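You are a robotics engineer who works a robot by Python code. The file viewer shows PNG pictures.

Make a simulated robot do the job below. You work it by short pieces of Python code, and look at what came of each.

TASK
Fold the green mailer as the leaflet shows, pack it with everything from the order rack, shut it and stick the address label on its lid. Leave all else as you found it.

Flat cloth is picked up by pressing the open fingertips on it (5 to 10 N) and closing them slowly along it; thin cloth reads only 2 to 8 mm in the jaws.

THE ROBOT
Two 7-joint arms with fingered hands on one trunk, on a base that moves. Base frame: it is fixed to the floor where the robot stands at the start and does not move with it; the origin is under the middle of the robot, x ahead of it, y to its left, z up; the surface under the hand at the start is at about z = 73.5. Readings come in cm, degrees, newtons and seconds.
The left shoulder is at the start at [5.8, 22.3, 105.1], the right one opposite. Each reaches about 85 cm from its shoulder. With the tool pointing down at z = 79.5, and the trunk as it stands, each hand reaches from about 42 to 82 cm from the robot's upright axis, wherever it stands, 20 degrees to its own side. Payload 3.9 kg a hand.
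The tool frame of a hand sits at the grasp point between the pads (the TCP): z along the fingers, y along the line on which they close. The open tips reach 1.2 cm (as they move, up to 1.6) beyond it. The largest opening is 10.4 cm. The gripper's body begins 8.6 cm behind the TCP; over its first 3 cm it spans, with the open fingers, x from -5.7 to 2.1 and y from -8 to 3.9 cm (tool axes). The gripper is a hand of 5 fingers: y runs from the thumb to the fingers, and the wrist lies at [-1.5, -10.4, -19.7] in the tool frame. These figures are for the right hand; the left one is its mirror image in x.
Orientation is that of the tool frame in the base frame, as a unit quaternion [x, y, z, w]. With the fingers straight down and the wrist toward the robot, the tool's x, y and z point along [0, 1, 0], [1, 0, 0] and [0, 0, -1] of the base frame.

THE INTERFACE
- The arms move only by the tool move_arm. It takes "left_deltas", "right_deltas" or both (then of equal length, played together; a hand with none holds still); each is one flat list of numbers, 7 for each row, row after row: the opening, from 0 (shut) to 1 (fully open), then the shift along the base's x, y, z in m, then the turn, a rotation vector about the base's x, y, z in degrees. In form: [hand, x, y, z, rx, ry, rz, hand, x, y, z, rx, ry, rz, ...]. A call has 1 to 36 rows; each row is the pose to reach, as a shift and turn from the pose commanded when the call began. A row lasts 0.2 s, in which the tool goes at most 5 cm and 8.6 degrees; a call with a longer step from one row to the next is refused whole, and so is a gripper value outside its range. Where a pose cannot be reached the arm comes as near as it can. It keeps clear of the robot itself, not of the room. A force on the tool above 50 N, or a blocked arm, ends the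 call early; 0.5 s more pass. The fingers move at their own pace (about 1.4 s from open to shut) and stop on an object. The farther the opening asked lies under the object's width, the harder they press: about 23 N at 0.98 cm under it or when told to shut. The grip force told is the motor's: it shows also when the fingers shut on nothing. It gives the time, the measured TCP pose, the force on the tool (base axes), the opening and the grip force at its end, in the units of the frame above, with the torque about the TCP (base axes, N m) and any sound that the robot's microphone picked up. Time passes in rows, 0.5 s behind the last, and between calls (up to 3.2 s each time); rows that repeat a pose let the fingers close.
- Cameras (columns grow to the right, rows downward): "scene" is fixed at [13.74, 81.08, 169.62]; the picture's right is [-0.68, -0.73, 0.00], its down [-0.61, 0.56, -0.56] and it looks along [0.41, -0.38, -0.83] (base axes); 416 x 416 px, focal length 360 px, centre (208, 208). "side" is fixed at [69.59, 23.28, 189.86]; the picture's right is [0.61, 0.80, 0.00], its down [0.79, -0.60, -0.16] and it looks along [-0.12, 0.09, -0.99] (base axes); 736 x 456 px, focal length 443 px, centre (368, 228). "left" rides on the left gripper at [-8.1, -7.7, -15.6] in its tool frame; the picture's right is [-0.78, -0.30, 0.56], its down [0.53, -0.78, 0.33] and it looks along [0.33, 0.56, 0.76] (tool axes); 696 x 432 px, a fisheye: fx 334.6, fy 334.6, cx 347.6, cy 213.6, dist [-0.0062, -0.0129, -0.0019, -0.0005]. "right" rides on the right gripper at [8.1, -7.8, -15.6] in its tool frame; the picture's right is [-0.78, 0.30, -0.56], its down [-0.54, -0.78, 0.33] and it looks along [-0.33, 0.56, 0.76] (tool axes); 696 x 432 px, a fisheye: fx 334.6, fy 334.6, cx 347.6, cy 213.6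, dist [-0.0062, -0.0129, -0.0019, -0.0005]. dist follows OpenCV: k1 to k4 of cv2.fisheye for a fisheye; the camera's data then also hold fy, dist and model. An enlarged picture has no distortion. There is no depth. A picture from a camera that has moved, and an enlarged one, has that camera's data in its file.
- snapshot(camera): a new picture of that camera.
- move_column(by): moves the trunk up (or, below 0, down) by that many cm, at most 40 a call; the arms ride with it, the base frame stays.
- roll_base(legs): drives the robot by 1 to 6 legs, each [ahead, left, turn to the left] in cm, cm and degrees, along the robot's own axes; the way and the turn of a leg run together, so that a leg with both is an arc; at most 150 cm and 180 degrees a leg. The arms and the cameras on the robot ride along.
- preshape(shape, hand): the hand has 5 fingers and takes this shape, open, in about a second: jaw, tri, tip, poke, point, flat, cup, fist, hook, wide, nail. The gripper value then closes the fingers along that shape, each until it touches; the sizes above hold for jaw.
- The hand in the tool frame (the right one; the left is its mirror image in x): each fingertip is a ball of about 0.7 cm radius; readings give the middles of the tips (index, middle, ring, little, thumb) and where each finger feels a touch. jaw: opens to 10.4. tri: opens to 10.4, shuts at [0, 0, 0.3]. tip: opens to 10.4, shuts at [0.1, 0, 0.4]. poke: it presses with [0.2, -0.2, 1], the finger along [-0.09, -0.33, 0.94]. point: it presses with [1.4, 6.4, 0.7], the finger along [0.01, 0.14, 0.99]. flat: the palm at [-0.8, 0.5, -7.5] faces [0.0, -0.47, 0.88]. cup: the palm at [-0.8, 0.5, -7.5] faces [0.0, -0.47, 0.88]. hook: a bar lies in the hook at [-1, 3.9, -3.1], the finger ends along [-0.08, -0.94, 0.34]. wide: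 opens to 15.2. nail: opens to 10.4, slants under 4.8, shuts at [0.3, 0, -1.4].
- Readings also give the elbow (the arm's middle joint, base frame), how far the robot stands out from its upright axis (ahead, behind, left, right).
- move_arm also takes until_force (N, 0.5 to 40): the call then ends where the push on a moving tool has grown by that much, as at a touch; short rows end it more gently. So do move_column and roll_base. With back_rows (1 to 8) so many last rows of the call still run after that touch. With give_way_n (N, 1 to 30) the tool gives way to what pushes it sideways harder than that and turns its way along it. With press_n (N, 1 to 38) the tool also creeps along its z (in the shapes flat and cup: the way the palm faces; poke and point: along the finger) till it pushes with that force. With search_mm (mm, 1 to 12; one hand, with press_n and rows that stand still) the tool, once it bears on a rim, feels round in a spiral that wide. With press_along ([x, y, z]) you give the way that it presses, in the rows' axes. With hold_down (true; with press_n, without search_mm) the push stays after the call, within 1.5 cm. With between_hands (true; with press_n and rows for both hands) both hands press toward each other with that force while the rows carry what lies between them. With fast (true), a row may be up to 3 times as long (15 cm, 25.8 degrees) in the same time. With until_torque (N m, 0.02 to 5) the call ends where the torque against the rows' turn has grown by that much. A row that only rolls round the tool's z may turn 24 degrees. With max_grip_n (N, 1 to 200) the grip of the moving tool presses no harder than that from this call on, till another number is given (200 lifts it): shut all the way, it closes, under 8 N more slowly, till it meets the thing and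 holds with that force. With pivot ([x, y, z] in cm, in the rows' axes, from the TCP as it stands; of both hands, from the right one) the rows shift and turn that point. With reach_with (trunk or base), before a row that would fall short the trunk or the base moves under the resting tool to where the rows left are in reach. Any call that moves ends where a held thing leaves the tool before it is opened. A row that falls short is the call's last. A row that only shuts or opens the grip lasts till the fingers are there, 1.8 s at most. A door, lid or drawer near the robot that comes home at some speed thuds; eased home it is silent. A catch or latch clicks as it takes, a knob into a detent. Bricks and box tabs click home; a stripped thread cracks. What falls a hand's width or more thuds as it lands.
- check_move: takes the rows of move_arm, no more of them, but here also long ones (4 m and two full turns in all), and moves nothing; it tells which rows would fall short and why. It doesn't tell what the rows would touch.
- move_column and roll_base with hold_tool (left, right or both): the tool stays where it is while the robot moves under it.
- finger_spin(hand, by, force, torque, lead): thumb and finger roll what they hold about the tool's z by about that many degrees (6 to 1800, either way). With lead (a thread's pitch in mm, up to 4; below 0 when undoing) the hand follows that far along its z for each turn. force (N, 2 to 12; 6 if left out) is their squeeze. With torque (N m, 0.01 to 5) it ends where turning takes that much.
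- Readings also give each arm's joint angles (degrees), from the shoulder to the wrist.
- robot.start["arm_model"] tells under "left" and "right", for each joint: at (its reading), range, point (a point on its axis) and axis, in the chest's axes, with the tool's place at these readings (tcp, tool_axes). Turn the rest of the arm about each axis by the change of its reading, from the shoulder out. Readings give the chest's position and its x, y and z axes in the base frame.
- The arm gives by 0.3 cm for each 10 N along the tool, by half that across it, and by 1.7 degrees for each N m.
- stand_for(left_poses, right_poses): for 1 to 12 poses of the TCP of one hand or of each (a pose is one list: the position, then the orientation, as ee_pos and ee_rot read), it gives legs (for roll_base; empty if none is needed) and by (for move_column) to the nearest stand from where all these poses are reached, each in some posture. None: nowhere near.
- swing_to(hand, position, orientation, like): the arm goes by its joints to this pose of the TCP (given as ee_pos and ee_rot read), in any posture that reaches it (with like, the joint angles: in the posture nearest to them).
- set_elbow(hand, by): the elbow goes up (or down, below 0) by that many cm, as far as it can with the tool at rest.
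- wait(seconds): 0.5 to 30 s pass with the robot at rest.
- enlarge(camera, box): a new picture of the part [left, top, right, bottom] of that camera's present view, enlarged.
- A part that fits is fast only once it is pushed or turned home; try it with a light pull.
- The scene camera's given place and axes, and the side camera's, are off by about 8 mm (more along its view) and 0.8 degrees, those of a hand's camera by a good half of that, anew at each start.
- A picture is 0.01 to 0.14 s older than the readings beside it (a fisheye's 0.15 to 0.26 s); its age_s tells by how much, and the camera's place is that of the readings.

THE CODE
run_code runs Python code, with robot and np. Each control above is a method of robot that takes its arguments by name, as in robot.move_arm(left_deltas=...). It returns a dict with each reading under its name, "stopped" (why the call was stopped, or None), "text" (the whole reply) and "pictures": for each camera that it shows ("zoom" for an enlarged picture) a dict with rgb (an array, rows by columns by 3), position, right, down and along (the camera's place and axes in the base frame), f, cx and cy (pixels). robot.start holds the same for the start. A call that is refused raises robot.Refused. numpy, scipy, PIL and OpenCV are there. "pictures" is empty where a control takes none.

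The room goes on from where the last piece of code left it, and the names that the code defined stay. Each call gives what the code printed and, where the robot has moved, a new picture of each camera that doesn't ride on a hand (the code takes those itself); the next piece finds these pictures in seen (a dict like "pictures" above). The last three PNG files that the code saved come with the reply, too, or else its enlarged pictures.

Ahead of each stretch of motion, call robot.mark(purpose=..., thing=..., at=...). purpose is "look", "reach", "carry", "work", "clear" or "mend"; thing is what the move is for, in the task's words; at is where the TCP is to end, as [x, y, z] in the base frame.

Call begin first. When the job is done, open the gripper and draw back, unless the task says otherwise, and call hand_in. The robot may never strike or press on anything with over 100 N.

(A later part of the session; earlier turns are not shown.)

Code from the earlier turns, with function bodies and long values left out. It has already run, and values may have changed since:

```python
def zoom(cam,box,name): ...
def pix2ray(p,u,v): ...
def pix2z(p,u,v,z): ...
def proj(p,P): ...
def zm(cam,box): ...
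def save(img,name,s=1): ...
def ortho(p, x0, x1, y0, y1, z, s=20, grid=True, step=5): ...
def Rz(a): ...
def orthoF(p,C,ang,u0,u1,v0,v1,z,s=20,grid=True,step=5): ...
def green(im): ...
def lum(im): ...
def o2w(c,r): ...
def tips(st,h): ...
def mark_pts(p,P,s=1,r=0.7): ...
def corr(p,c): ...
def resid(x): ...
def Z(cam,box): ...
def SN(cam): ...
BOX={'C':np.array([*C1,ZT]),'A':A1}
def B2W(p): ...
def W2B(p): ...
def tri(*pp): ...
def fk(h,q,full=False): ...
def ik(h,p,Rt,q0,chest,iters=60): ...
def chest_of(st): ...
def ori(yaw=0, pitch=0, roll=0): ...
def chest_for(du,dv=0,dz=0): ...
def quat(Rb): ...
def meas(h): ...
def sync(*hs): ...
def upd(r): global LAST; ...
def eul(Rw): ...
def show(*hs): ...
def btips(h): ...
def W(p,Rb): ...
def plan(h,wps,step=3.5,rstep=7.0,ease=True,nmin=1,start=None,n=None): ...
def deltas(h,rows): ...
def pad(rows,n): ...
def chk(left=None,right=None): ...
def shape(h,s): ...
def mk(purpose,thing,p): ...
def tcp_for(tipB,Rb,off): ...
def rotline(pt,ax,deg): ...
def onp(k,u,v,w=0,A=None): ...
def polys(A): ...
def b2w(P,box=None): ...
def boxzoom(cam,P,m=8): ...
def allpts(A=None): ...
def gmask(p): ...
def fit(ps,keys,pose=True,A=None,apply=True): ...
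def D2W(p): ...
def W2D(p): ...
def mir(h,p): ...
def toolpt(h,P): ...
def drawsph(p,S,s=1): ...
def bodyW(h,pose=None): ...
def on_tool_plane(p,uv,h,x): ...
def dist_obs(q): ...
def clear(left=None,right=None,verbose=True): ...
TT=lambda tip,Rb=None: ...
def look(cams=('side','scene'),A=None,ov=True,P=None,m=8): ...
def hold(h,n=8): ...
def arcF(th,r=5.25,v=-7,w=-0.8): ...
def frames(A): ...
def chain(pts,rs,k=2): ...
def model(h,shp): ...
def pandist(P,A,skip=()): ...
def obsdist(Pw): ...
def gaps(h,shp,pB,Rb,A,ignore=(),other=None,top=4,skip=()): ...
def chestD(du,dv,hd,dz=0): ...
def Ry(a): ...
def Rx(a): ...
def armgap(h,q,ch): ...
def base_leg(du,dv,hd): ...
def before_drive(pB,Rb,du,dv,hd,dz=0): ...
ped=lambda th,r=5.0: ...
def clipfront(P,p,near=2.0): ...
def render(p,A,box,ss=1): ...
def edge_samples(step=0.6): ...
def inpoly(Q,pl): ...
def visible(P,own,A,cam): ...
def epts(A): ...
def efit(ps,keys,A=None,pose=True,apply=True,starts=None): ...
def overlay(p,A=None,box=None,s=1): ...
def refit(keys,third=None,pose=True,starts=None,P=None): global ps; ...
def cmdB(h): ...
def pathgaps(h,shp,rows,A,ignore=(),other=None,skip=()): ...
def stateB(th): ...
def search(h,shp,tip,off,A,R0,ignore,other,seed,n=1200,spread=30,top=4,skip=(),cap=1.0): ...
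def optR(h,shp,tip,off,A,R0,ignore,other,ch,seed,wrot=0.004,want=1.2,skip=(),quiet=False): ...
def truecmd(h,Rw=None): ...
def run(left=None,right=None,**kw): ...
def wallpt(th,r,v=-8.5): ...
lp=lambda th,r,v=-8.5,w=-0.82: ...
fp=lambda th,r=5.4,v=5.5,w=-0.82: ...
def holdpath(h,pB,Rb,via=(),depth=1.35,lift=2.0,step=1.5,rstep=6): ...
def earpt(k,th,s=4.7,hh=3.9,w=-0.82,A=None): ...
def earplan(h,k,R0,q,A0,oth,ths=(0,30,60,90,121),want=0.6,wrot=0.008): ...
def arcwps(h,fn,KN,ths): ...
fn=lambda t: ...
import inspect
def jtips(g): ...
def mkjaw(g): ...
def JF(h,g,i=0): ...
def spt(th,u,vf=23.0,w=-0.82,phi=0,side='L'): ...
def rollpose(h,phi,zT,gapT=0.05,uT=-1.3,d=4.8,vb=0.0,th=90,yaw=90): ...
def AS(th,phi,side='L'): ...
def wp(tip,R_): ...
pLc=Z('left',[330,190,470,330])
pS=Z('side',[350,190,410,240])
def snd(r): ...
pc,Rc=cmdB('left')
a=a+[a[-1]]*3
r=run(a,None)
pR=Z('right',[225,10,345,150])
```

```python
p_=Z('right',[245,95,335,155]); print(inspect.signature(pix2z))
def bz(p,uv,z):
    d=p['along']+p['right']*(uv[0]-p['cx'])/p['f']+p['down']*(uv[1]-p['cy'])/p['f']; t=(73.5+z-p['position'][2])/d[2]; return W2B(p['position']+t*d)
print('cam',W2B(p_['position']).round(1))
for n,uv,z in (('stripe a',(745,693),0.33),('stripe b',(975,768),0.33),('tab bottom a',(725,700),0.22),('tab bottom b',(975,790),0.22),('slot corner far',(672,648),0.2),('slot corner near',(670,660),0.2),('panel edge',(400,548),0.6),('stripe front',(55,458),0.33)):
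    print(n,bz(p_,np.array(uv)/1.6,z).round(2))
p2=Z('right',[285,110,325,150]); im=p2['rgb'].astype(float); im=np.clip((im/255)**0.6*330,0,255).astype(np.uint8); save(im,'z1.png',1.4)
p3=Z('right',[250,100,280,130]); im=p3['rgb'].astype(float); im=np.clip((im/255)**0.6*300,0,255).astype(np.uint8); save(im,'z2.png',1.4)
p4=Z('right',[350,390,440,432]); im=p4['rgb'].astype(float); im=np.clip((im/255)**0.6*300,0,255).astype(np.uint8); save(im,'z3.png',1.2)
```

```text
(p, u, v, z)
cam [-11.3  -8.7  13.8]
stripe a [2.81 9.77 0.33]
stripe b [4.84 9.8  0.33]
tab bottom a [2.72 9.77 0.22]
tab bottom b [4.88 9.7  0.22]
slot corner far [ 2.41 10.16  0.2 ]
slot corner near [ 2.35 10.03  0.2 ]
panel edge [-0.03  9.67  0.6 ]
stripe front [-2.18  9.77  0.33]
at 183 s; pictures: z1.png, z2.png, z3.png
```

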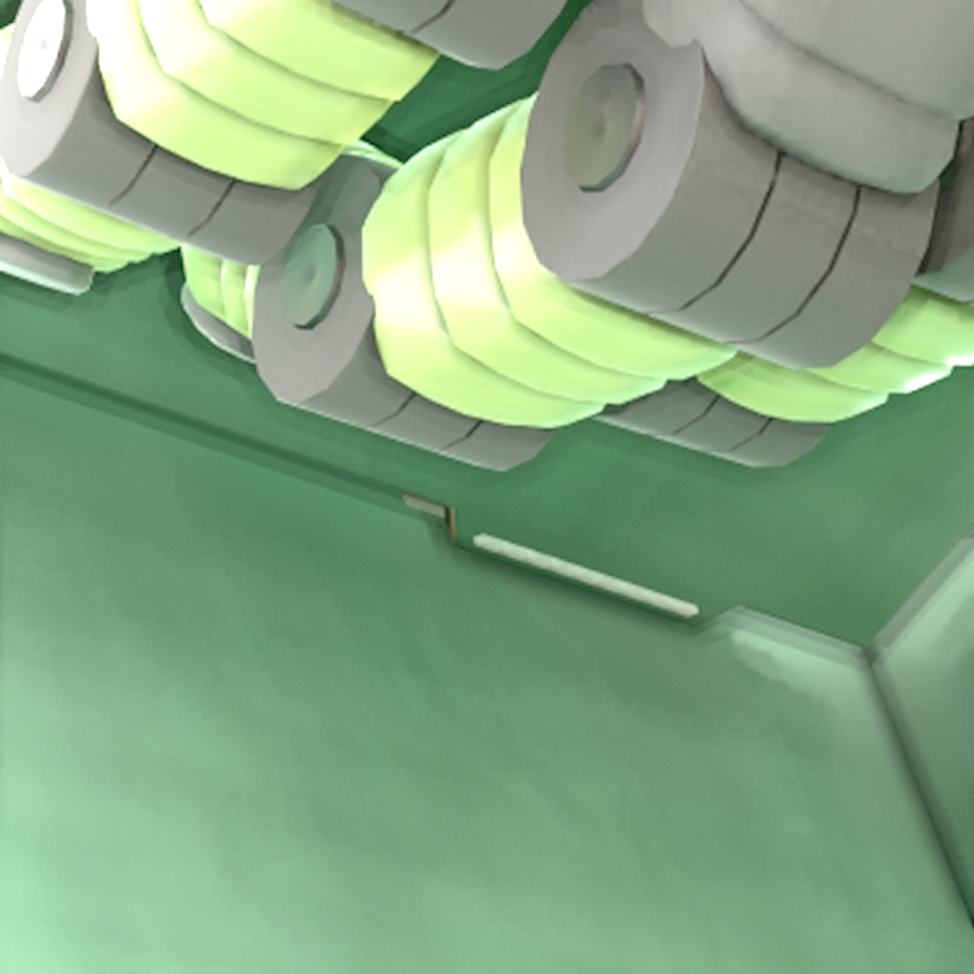

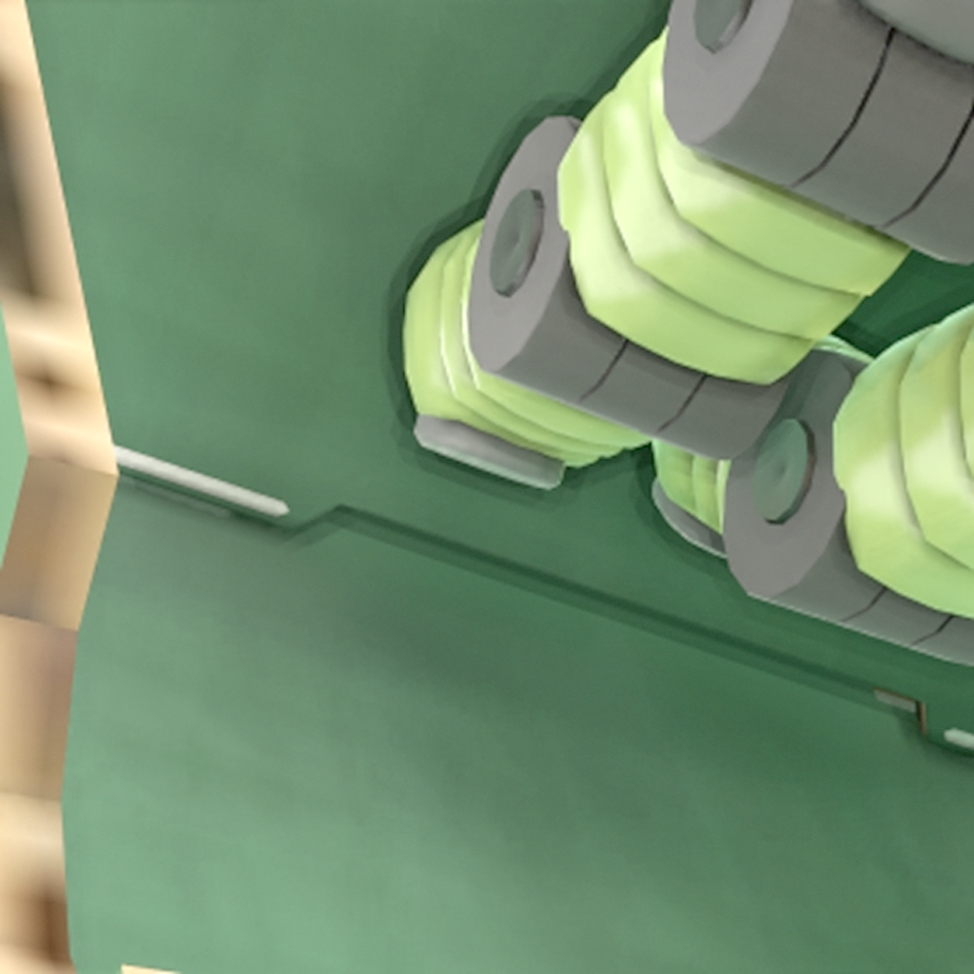

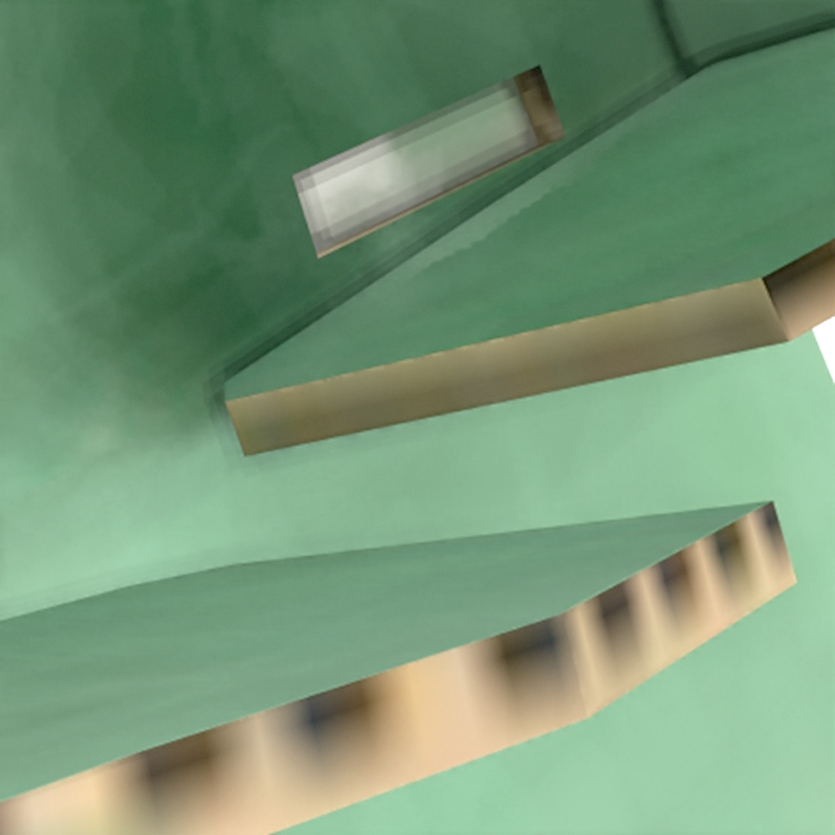

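```python
pc,Rc=cmdB('left')
a=plan('left',[(pc+[0,0.0,0.4],Rc,0.0)],step=0.15,ease=False); a=a+[a[-1]]*2
r=run(a,None); show(); snd(r); print(btips('left').round(2), r['left_fingertips'])
p2=Z('right',[245,95,335,155]); im=p2['rgb'].astype(float); im=np.clip((im/255)**0.7*300,0,255).astype(np.uint8); save(im,'z1.png',1.6)
```

```text
t 184.4 stopped: None {'left_mean force': [2.19, 1.6, -0.09], 'left_touch': [[-0.6, 0.9, 0.37], [1.08, 0.83, 0.28], [2.64, 0.96, -0.1], None, [-0.01, -0.35, 0.08]], 'right_mean force': [-3.84, -8.27, 23.81], 'right_touch': [[0.43, 0.65, 1.1], None, None, None, None], "left joints allow a turn about the tool's z of": [340.0, 0.0]}
left B [-1.29 11.04  2.88] ypr [-89.9  -2.3   0.1] F [ 2.5  1.  -0.7] w 1.4 gf 23.6 q [  85   45 -111  109  -92   34  157]
right B [ 1.88 -2.34  1.22] ypr [58.3 17.4  0.2] F [-7.7 -5.9 24.8] w 0.0 gf 0.1 q [  77   41 -111  102   52   -8   18]
SOUND []
[[-1.86  9.65  2.59]
 [-0.21  9.64  2.63]
 [ 1.44  9.65  2.93]
 [ 2.99  9.55  4.02]
 [-1.27 11.82  2.76]] [[-0.58, 1.4, 0.23], [1.07, 1.41, 0.19], [2.73, 1.39, -0.1], [4.28, 1.45, -1.19], [0.02, -0.78, 0.15]]
at 184 s; pictures: scene, side, z1.png
```

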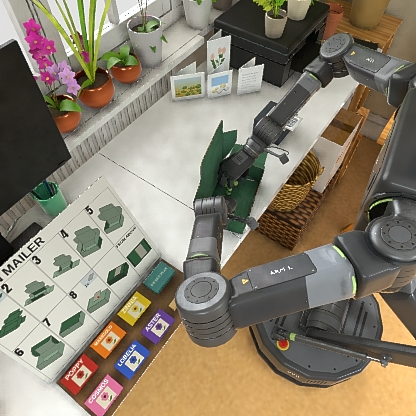

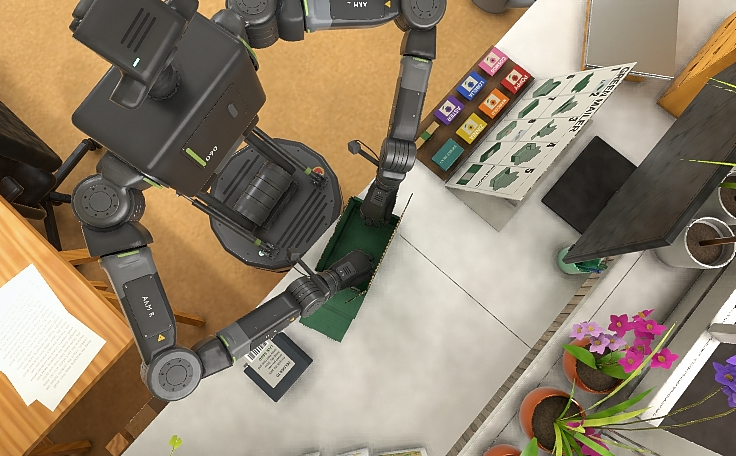

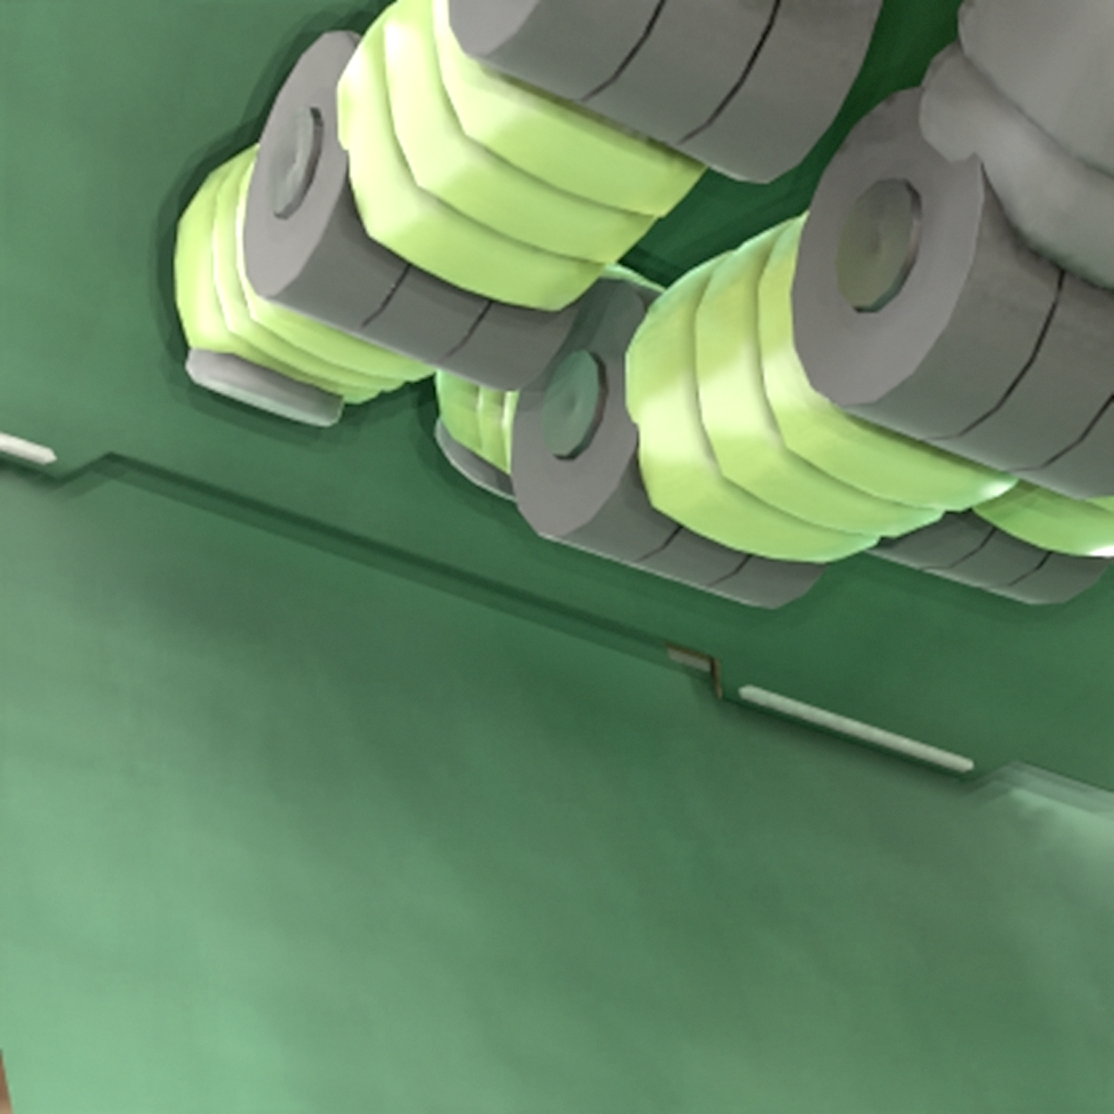

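```python
pc,Rc=cmdB('left')
a=plan('left',[(pc+[0,-0.15,-0.75],Rc,0.2)],ease=False,n=2); a=a+[(a[-1][0],a[-1][1],0.0)]*2
r=run(a,None); show(); snd(r); print(btips('left').round(2), r['left_fingertips'])
p2=Z('right',[245,95,335,155]); im=p2['rgb'].astype(float); im=np.clip((im/255)**0.7*300,0,255).astype(np.uint8); save(im,'z1.png',1.6)
```

```text
t 186.1 stopped: None {'left_mean force': [-2.37, 5.15, 1.07], 'left_touch': [[-0.52, 0.68, 0.29], [1.16, 0.75, 0.19], [2.75, 0.74, -0.06], None, [0.06, -0.24, 0.1]], 'right_mean force': [-2.49, -8.46, 23.89], 'right_touch': [[0.36, 0.67, 1.05], None, None, None, None], "left joints allow a turn about the tool's z of": [340.0, -10.0]}
left B [-1.32 11.01  2.34] ypr [-89.9  -2.3   0.2] F [-0.6  6.1  1.1] w 1.36 gf 23.1 q [  84   45 -111  108  -93   33  157]
right B [ 1.88 -2.33  1.22] ypr [58.4 17.4  0.1] F [-5.4 -5.9 24. ] w 0.0 gf 0.0 q [  77   41 -111  102   52   -8   18]
SOUND []
[[-1.86  9.76  1.99]
 [-0.18  9.74  2.15]
 [ 1.48  9.81  2.33]
 [ 2.96  9.52  3.49]
 [-1.31 11.74  2.27]] [[-0.55, 1.26, 0.3], [1.13, 1.28, 0.14], [2.79, 1.2, -0.03], [4.28, 1.45, -1.19], [0.01, -0.73, 0.1]]
at 186 s; pictures: scene, side, z1.png
```

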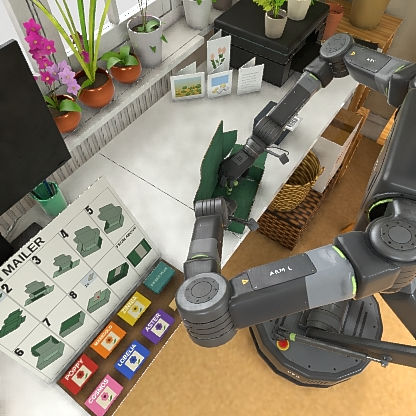

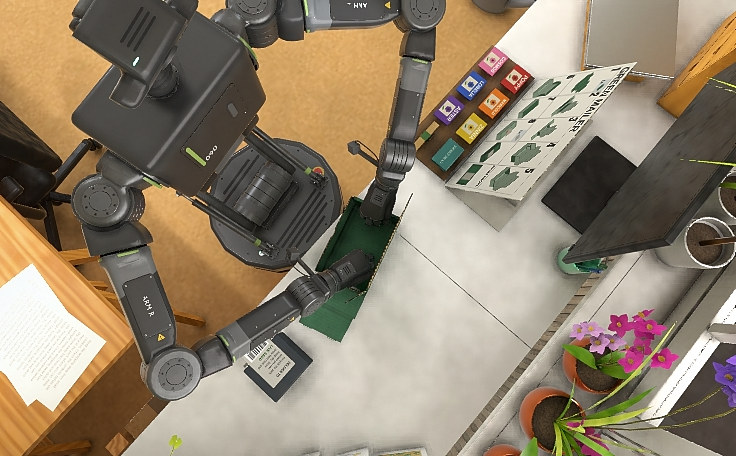

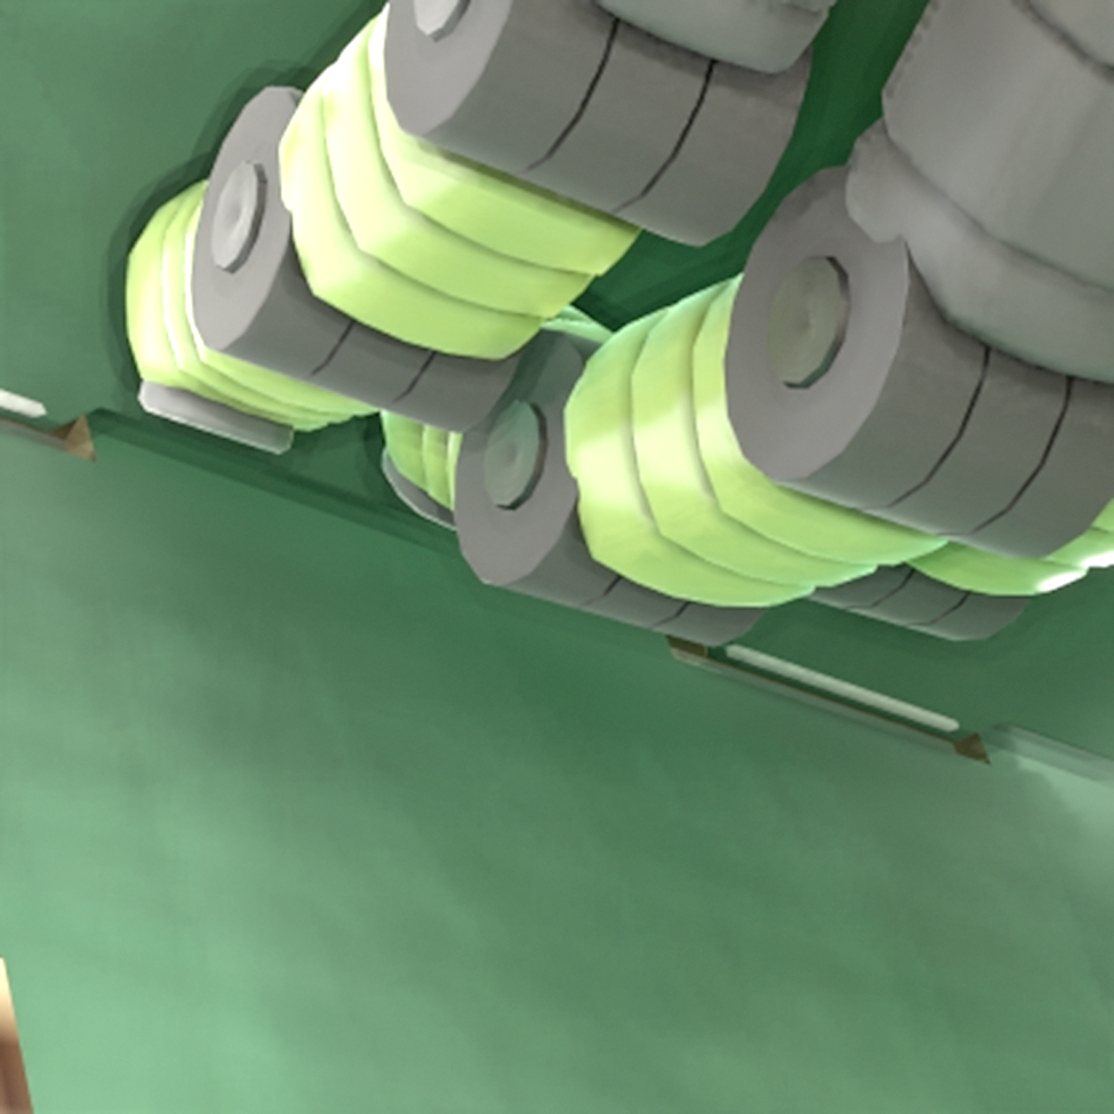

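```python
print([k for k in r if not k.startswith(('left_','right_'))]); print(r['text'][-420:])
p_=Z('right',[245,95,335,155])
for n,uv,z in (('stripe a',(730,650),0.33),('stripe a',(730,650),0.2),('slot near corner',(670,653),0.2),('slot near corner b',(990,765),0.2)):
    print(n,z,bz(p_,np.array(uv)/1.6,z).round(2))
p2=Z('right',[295,115,325,145]); im=p2['rgb'].astype(float); im=np.clip((im/255)**0.6*330,0,255).astype(np.uint8); save(im,'z1.png',1.4)
save(Z('left',[365,195,425,245])['rgb'],'z2.png',1.3); save(Z('right',[225,5,275,55])['rgb'],'z3.png',1.3)
```

```text
['stopped', 'text', 'time_s', "left joints allow a turn about the tool's z of", 'trunk travel left (down, up)', 'robot x, y, heading', 'stands out', 'chest position', 'chest axes', 'pictures']
-]
right_joint angles: [76.7, 41.0, -111.0, 101.9, 52.4, -8.2, 17.5]
right_elbow: [57.65, -13.98, 105.14]
left joints allow a turn about the tool's z of: [340.0, -10.0]
trunk travel left (down, up): [-25.3, 13.9]
robot x, y, heading: [17.35, 16.71, 19.4]
stands out: [49.3, 39.4, 51.4, 49.9]
chest position: [16.18, 16.05, 113.85]
chest axes: [[0.9412, 0.3307, -0.0687], [-0.3315, 0.9435, 0.0], [0.0648, 0.0228, 0.9976]]
stripe a 0.33 [ 2.81 10.19  0.33]
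stripe a 0.2 [ 2.95 10.37  0.2 ]
slot near corner 0.2 [ 2.38 10.11  0.2 ]
slot near corner b 0.2 [ 5.17 10.08  0.2 ]
at 186 s; pictures: z1.png, z2.png, z3.png
```

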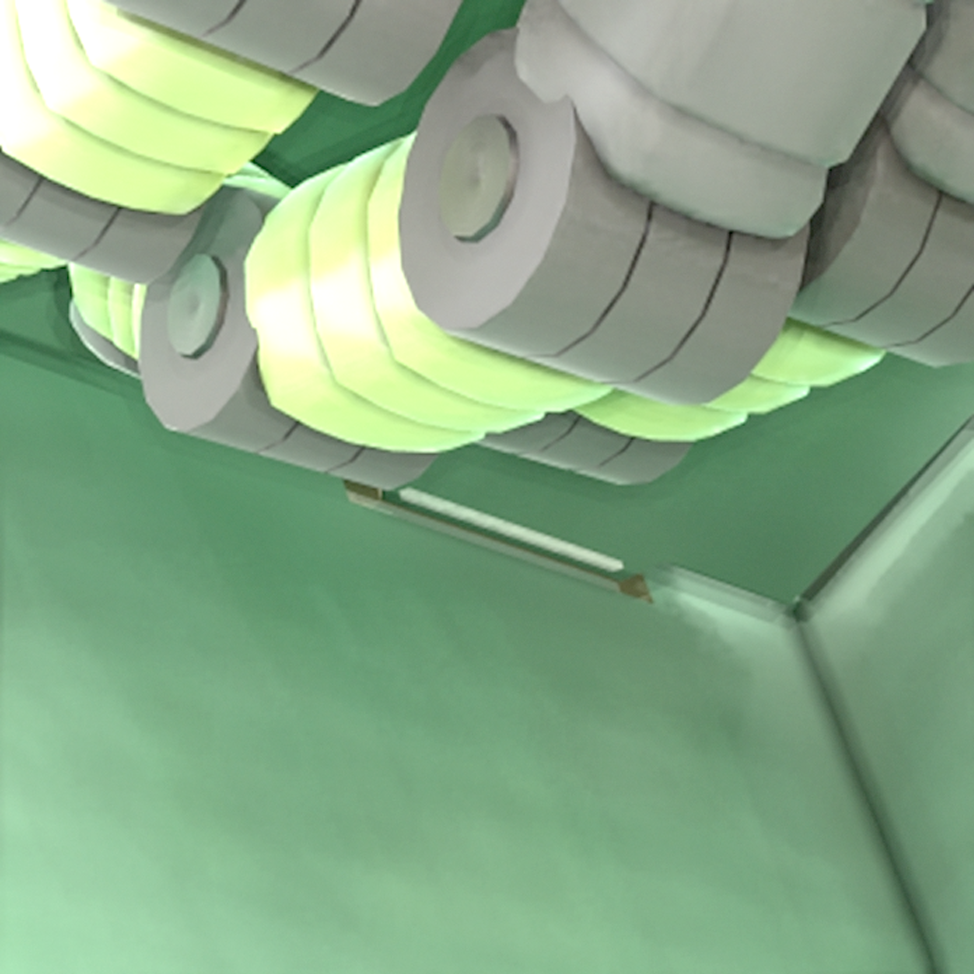

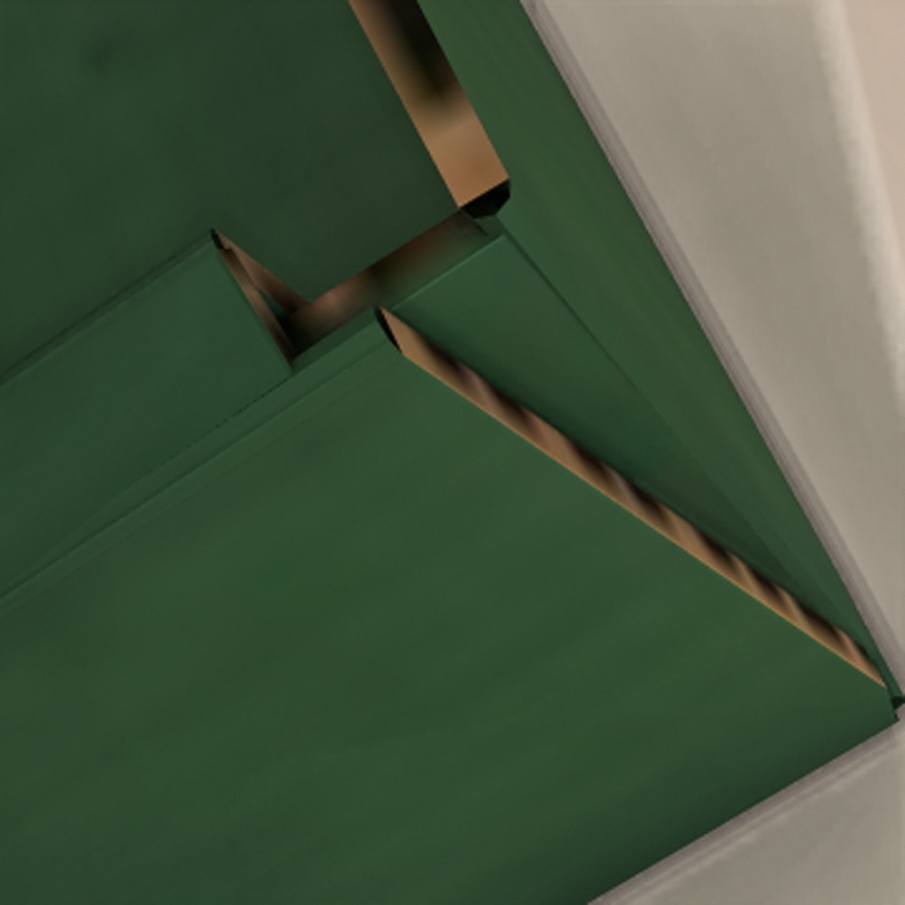

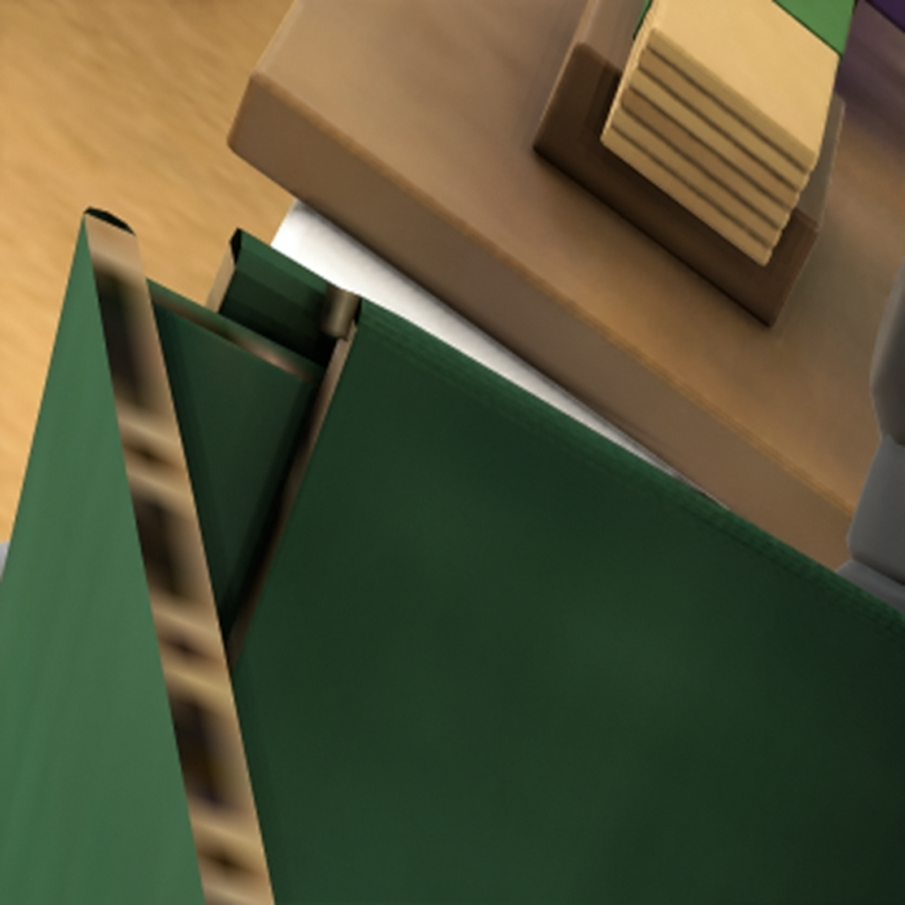

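```python
pc,Rc=cmdB('left')
a=plan('left',[(pc+[0,0,-0.6],Rc,0.0)],step=0.2,ease=False); a=a+[a[-1]]*2
r=run(a,None); show(); snd(r); print([k for k in r if not k.startswith(('left_','right_'))]); print(btips('left').round(2), r['left_fingertips'])
p2=Z('right',[245,95,335,155]); im=p2['rgb'].astype(float); im=np.clip((im/255)**0.7*300,0,255).astype(np.uint8); save(im,'z1.png',1.6)
save(Z('right',[225,5,275,55])['rgb'],'z3.png',1.3)
```

```text
t 187.2 stopped: None {'left_mean force': [-5.89, 6.96, 12.86], 'left_touch': [[-0.65, 0.66, 0.28], [1.1, 0.54, 0.2], [2.72, 0.57, 0.01], None, [0.09, -0.27, 0.04]], 'right_mean force': [-1.65, -7.59, 22.67], 'right_touch': [[0.44, 0.65, 1.11], None, None, None, None], "left joints allow a turn about the tool's z of": [340.0, -10.0]}
left B [-1.35 10.9   2.06] ypr [-89.9  -2.1   0.4] F [-2.1  8.7 12.9] w 1.3 gf 23.0 q [  84   44 -111  108  -92   33  156]
right B [ 1.88 -2.33  1.22] ypr [58.2 17.4  0. ] F [-5.9 -6.1 23.1] w 0.0 gf 0.0 q [  77   41 -111  102   52   -8   17]
SOUND []
['stopped', 'text', 'time_s', "left joints allow a turn about the tool's z of", 'trunk travel left (down, up)', 'robot x, y, heading', 'stands out', 'chest position', 'chest axes', 'pictures']
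[[-1.98  9.8   1.86]
 [-0.22  9.7   1.89]
 [ 1.29  9.78  2.07]
 [ 2.92  9.59  3.21]
 [-1.29 11.63  2.06]] [[-0.64, 1.1, 0.15], [1.12, 1.21, 0.13], [2.64, 1.12, -0.03], [4.27, 1.28, -1.17], [0.06, -0.73, 0.03]]
at 187 s; pictures: scene, side, z1.png, z3.png
```

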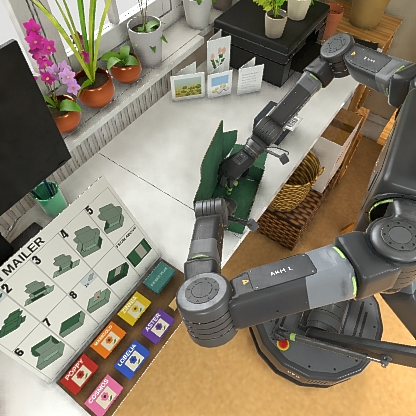

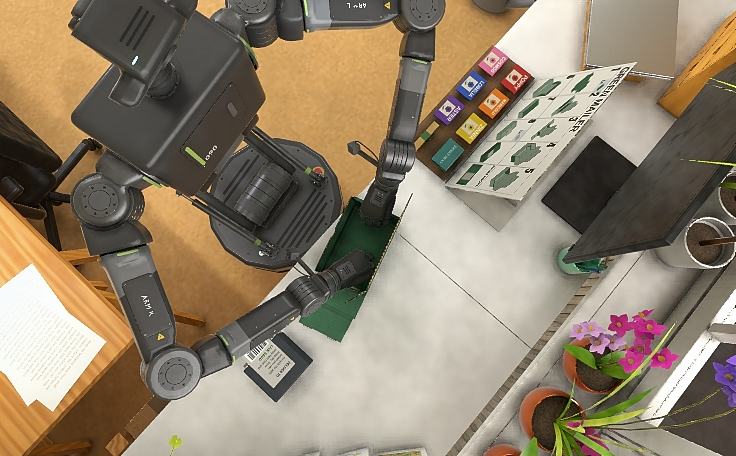

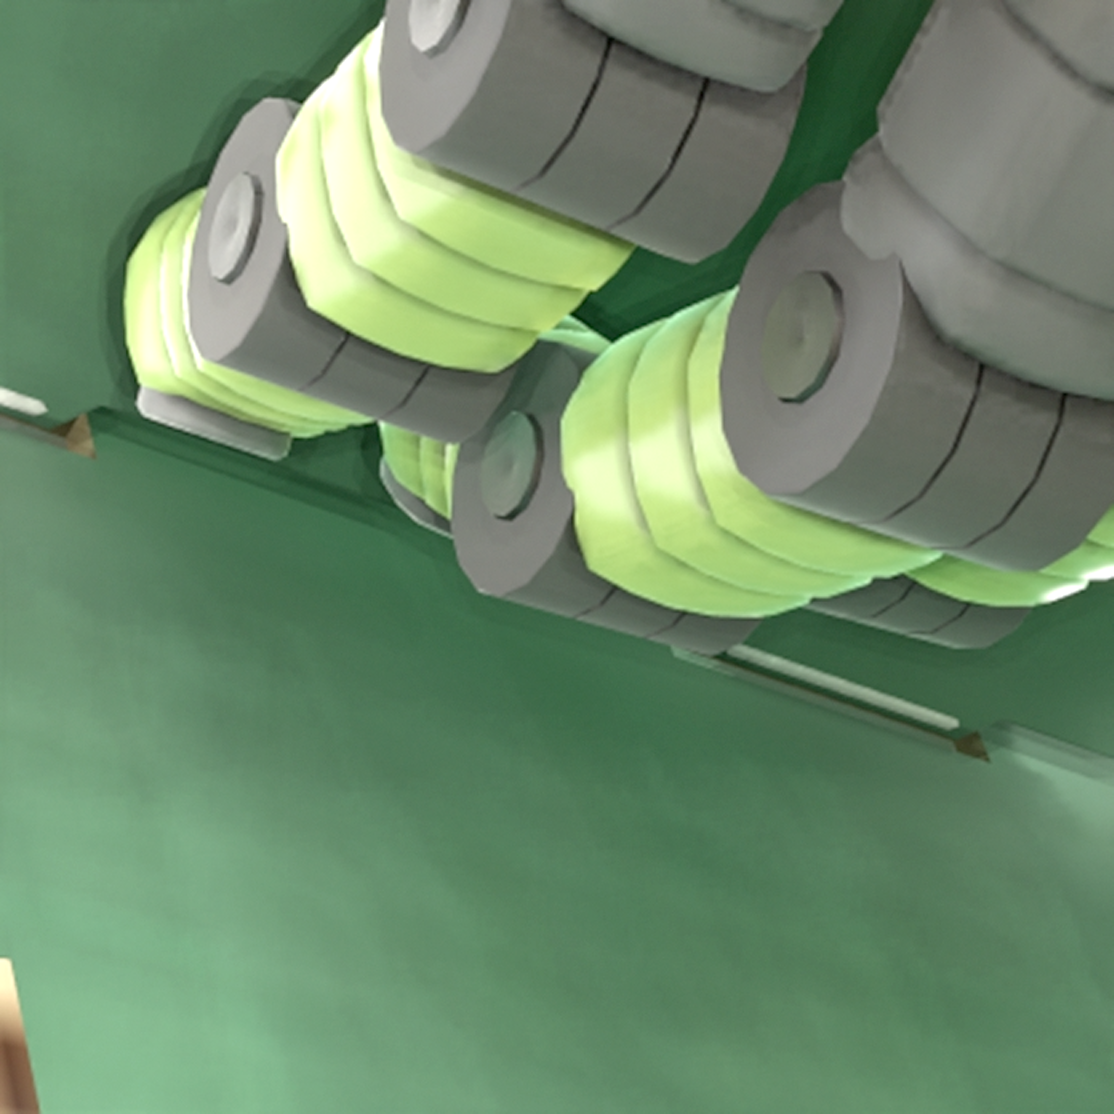

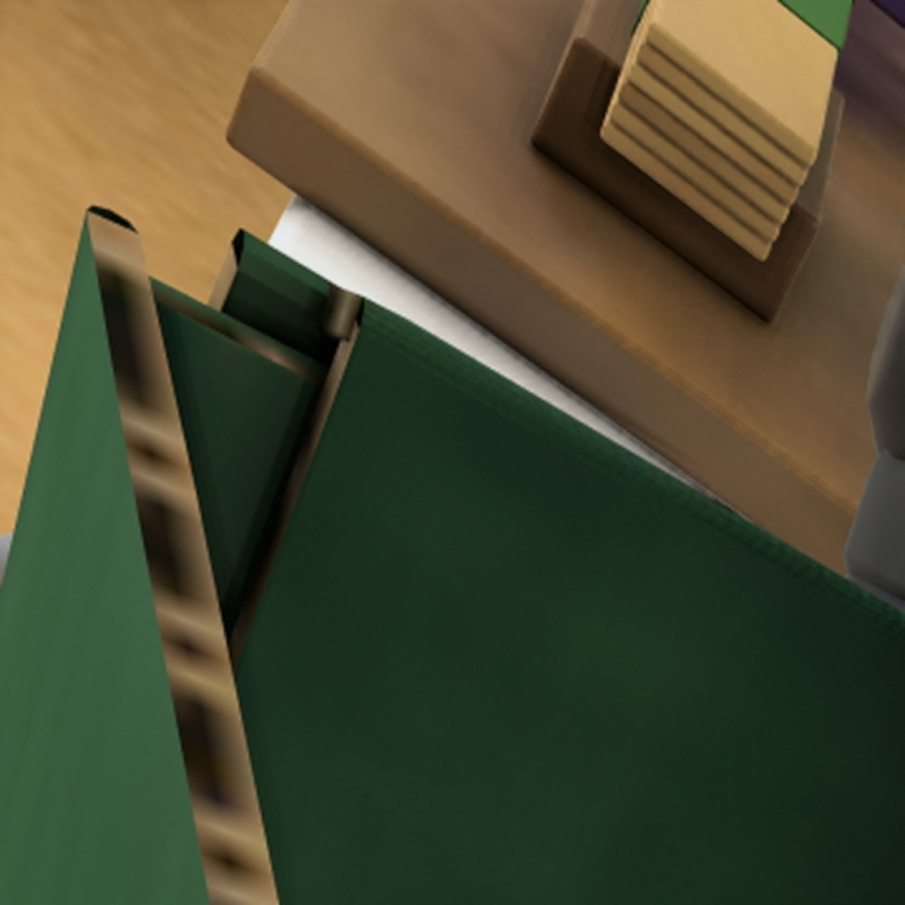

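```python
pLc=Z('left',[365,195,425,245]); pRc=Z('right',[225,5,275,55])
for i,p_ in enumerate((pLc,pRc)):
    im=p_['rgb'].astype(float); im=np.clip((im/255)**0.6*300,0,255).astype(np.uint8); save(im,'z%d.png'%(i+1),1.5)
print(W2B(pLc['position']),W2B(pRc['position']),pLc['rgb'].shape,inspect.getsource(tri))
```

```text
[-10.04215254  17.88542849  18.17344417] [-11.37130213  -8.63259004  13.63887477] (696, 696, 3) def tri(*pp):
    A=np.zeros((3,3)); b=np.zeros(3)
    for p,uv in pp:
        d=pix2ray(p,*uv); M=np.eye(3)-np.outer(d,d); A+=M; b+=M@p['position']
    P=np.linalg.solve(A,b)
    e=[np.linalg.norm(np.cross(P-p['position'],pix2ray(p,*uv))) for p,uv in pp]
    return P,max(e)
at 187 s; pictures: z1.png, z2.png
```

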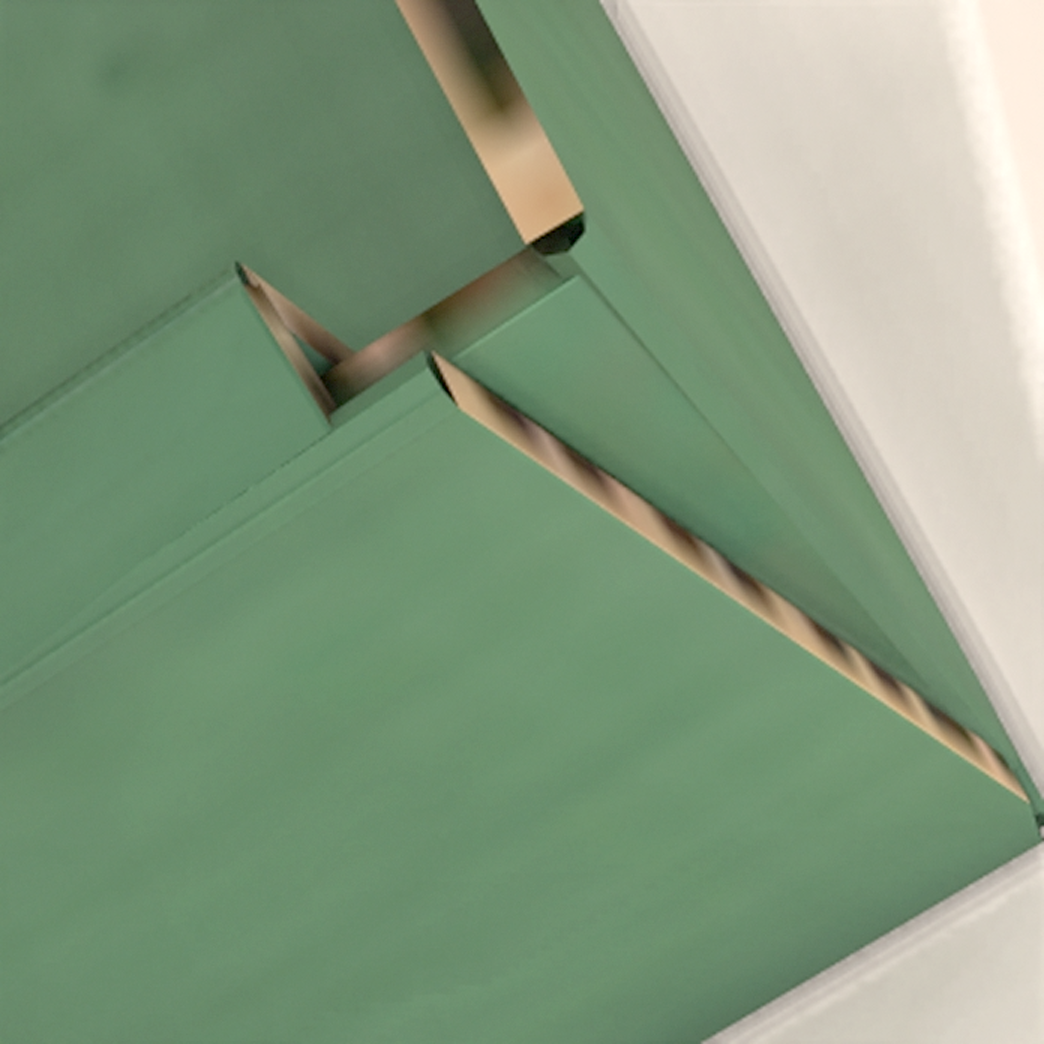

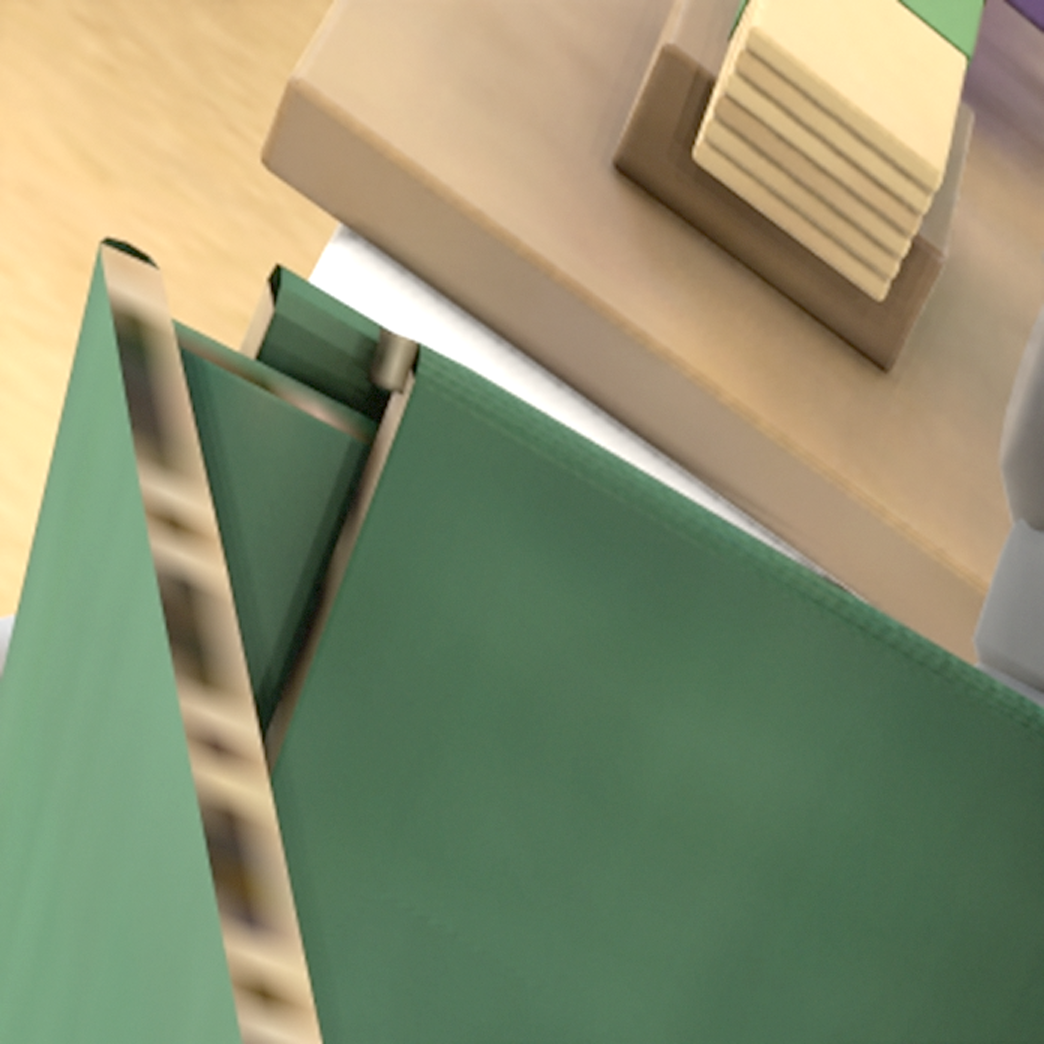

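```python
for n,a_,b_ in (('spine inner top',(240,268),(417,345)),('spine outer top',(331,424),(386,328)),('outer wall top',(430,360),(277,268)),('outer wall top inner',(437,354),(275,303)),('front wall top outer',(583,212),(103,247)),('front wall top inner',(527,246),(158,267))):
    P,e=tri((pLc,np.array(a_)/1.5),(pRc,np.array(b_)/1.5)); print(n,W2B(P).round(2),round(e,2))
# the same with u held at the known edge
def bu(p,uv,u):
    d=Rz(-BOX['A'])@pix2ray(p,*uv); c=W2B(p['position']); return c+d*(u-c[0])/d[0]
for n,a_ in (('spine inner top',(240,268)),('spine outer top',(331,424))): print(n,bu(pLc,np.array(a_)/1.5,-6.4).round(2))
for n,a_ in (('spine inner top',(417,345)),('spine outer top',(386,328)),('spine inner under',(402,392)),('spine outer under',(372,378))): print(n,bu(pRc,np.array(a_)/1.5,-6.4).round(2))
```

```text
spine inner top [-6.26 10.14  6.75] 0.14
spine outer top [-6.24 10.76  6.52] 0.16
outer wall top [-6.68 10.77  6.51] 0.14
outer wall top inner [-6.67 10.7   6.4 ] 0.16
front wall top outer [-7.37 10.5   6.32] 0.16
front wall top inner [-7.15 10.51  6.36] 0.15
spine inner top [-6.4  10.16  6.72]
spine outer top [-6.4  10.81  6.52]
spine inner top [-6.4   9.16  7.16]
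spine outer top [-6.4   9.61  6.99]
spine inner under [-6.4   9.1   6.99]
spine outer under [-6.4   9.52  6.82]
at 187 s; pictures: none, as the robot has not moved
```

```python
pc,Rc=cmdB('left')
a=plan('left',[(pc+[0,0.1,-0.85],Rc,0.0)],step=0.2,ease=False); a=a+[a[-1]]*2
r=run(a,None); show(); snd(r); print([k for k in r if not k.startswith(('left_','right_'))]); print(btips('left').round(2), r['left_fingertips'])
p2=Z('right',[245,95,335,155]); im=p2['rgb'].astype(float); im=np.clip((im/255)**0.7*300,0,255).astype(np.uint8); save(im,'z1.png',1.6)
save(Z('right',[225,5,275,55])['rgb'],'z3.png',1.3)
```

```text
t 188.7 stopped: None {'left_mean force': [-7.62, 7.77, 24.49], 'left_touch': [[-0.59, 0.58, 0.13], [1.05, 0.57, 0.2], [2.74, 0.57, -0.1], None, [0.02, -0.27, 0.07]], 'right_mean force': [-1.29, -7.86, 22.96], 'right_touch': [[0.46, 0.66, 1.18], None, None, None, None], "left joints allow a turn about the tool's z of": [340.0, -10.0]}
left B [-1.18 10.86  1.82] ypr [-89.9  -2.    0.6] F [-3.5  9.5 24.5] w 1.34 gf 22.7 q [  83   44 -111  107  -92   32  156]
right B [ 1.87 -2.34  1.22] ypr [58.2 17.4  0. ] F [-4.4 -6.4 23.5] w 0.0 gf 0.0 q [  77   41 -111  102   53   -8   17]
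SOUND []
['stopped', 'text', 'time_s', "left joints allow a turn about the tool's z of", 'trunk travel left (down, up)', 'robot x, y, heading', 'stands out', 'chest position', 'chest axes', 'pictures']
[[-1.7   9.85  1.54]
 [-0.01  9.73  1.6 ]
 [ 1.51  9.83  1.89]
 [ 3.08  9.55  2.99]
 [-1.12 11.59  1.82]] [[-0.53, 1.02, 0.24], [1.16, 1.14, 0.19], [2.69, 1.03, -0.08], [4.27, 1.28, -1.17], [0.06, -0.73, 0.03]]
at 189 s; pictures: scene, side, z1.png, z3.png
```

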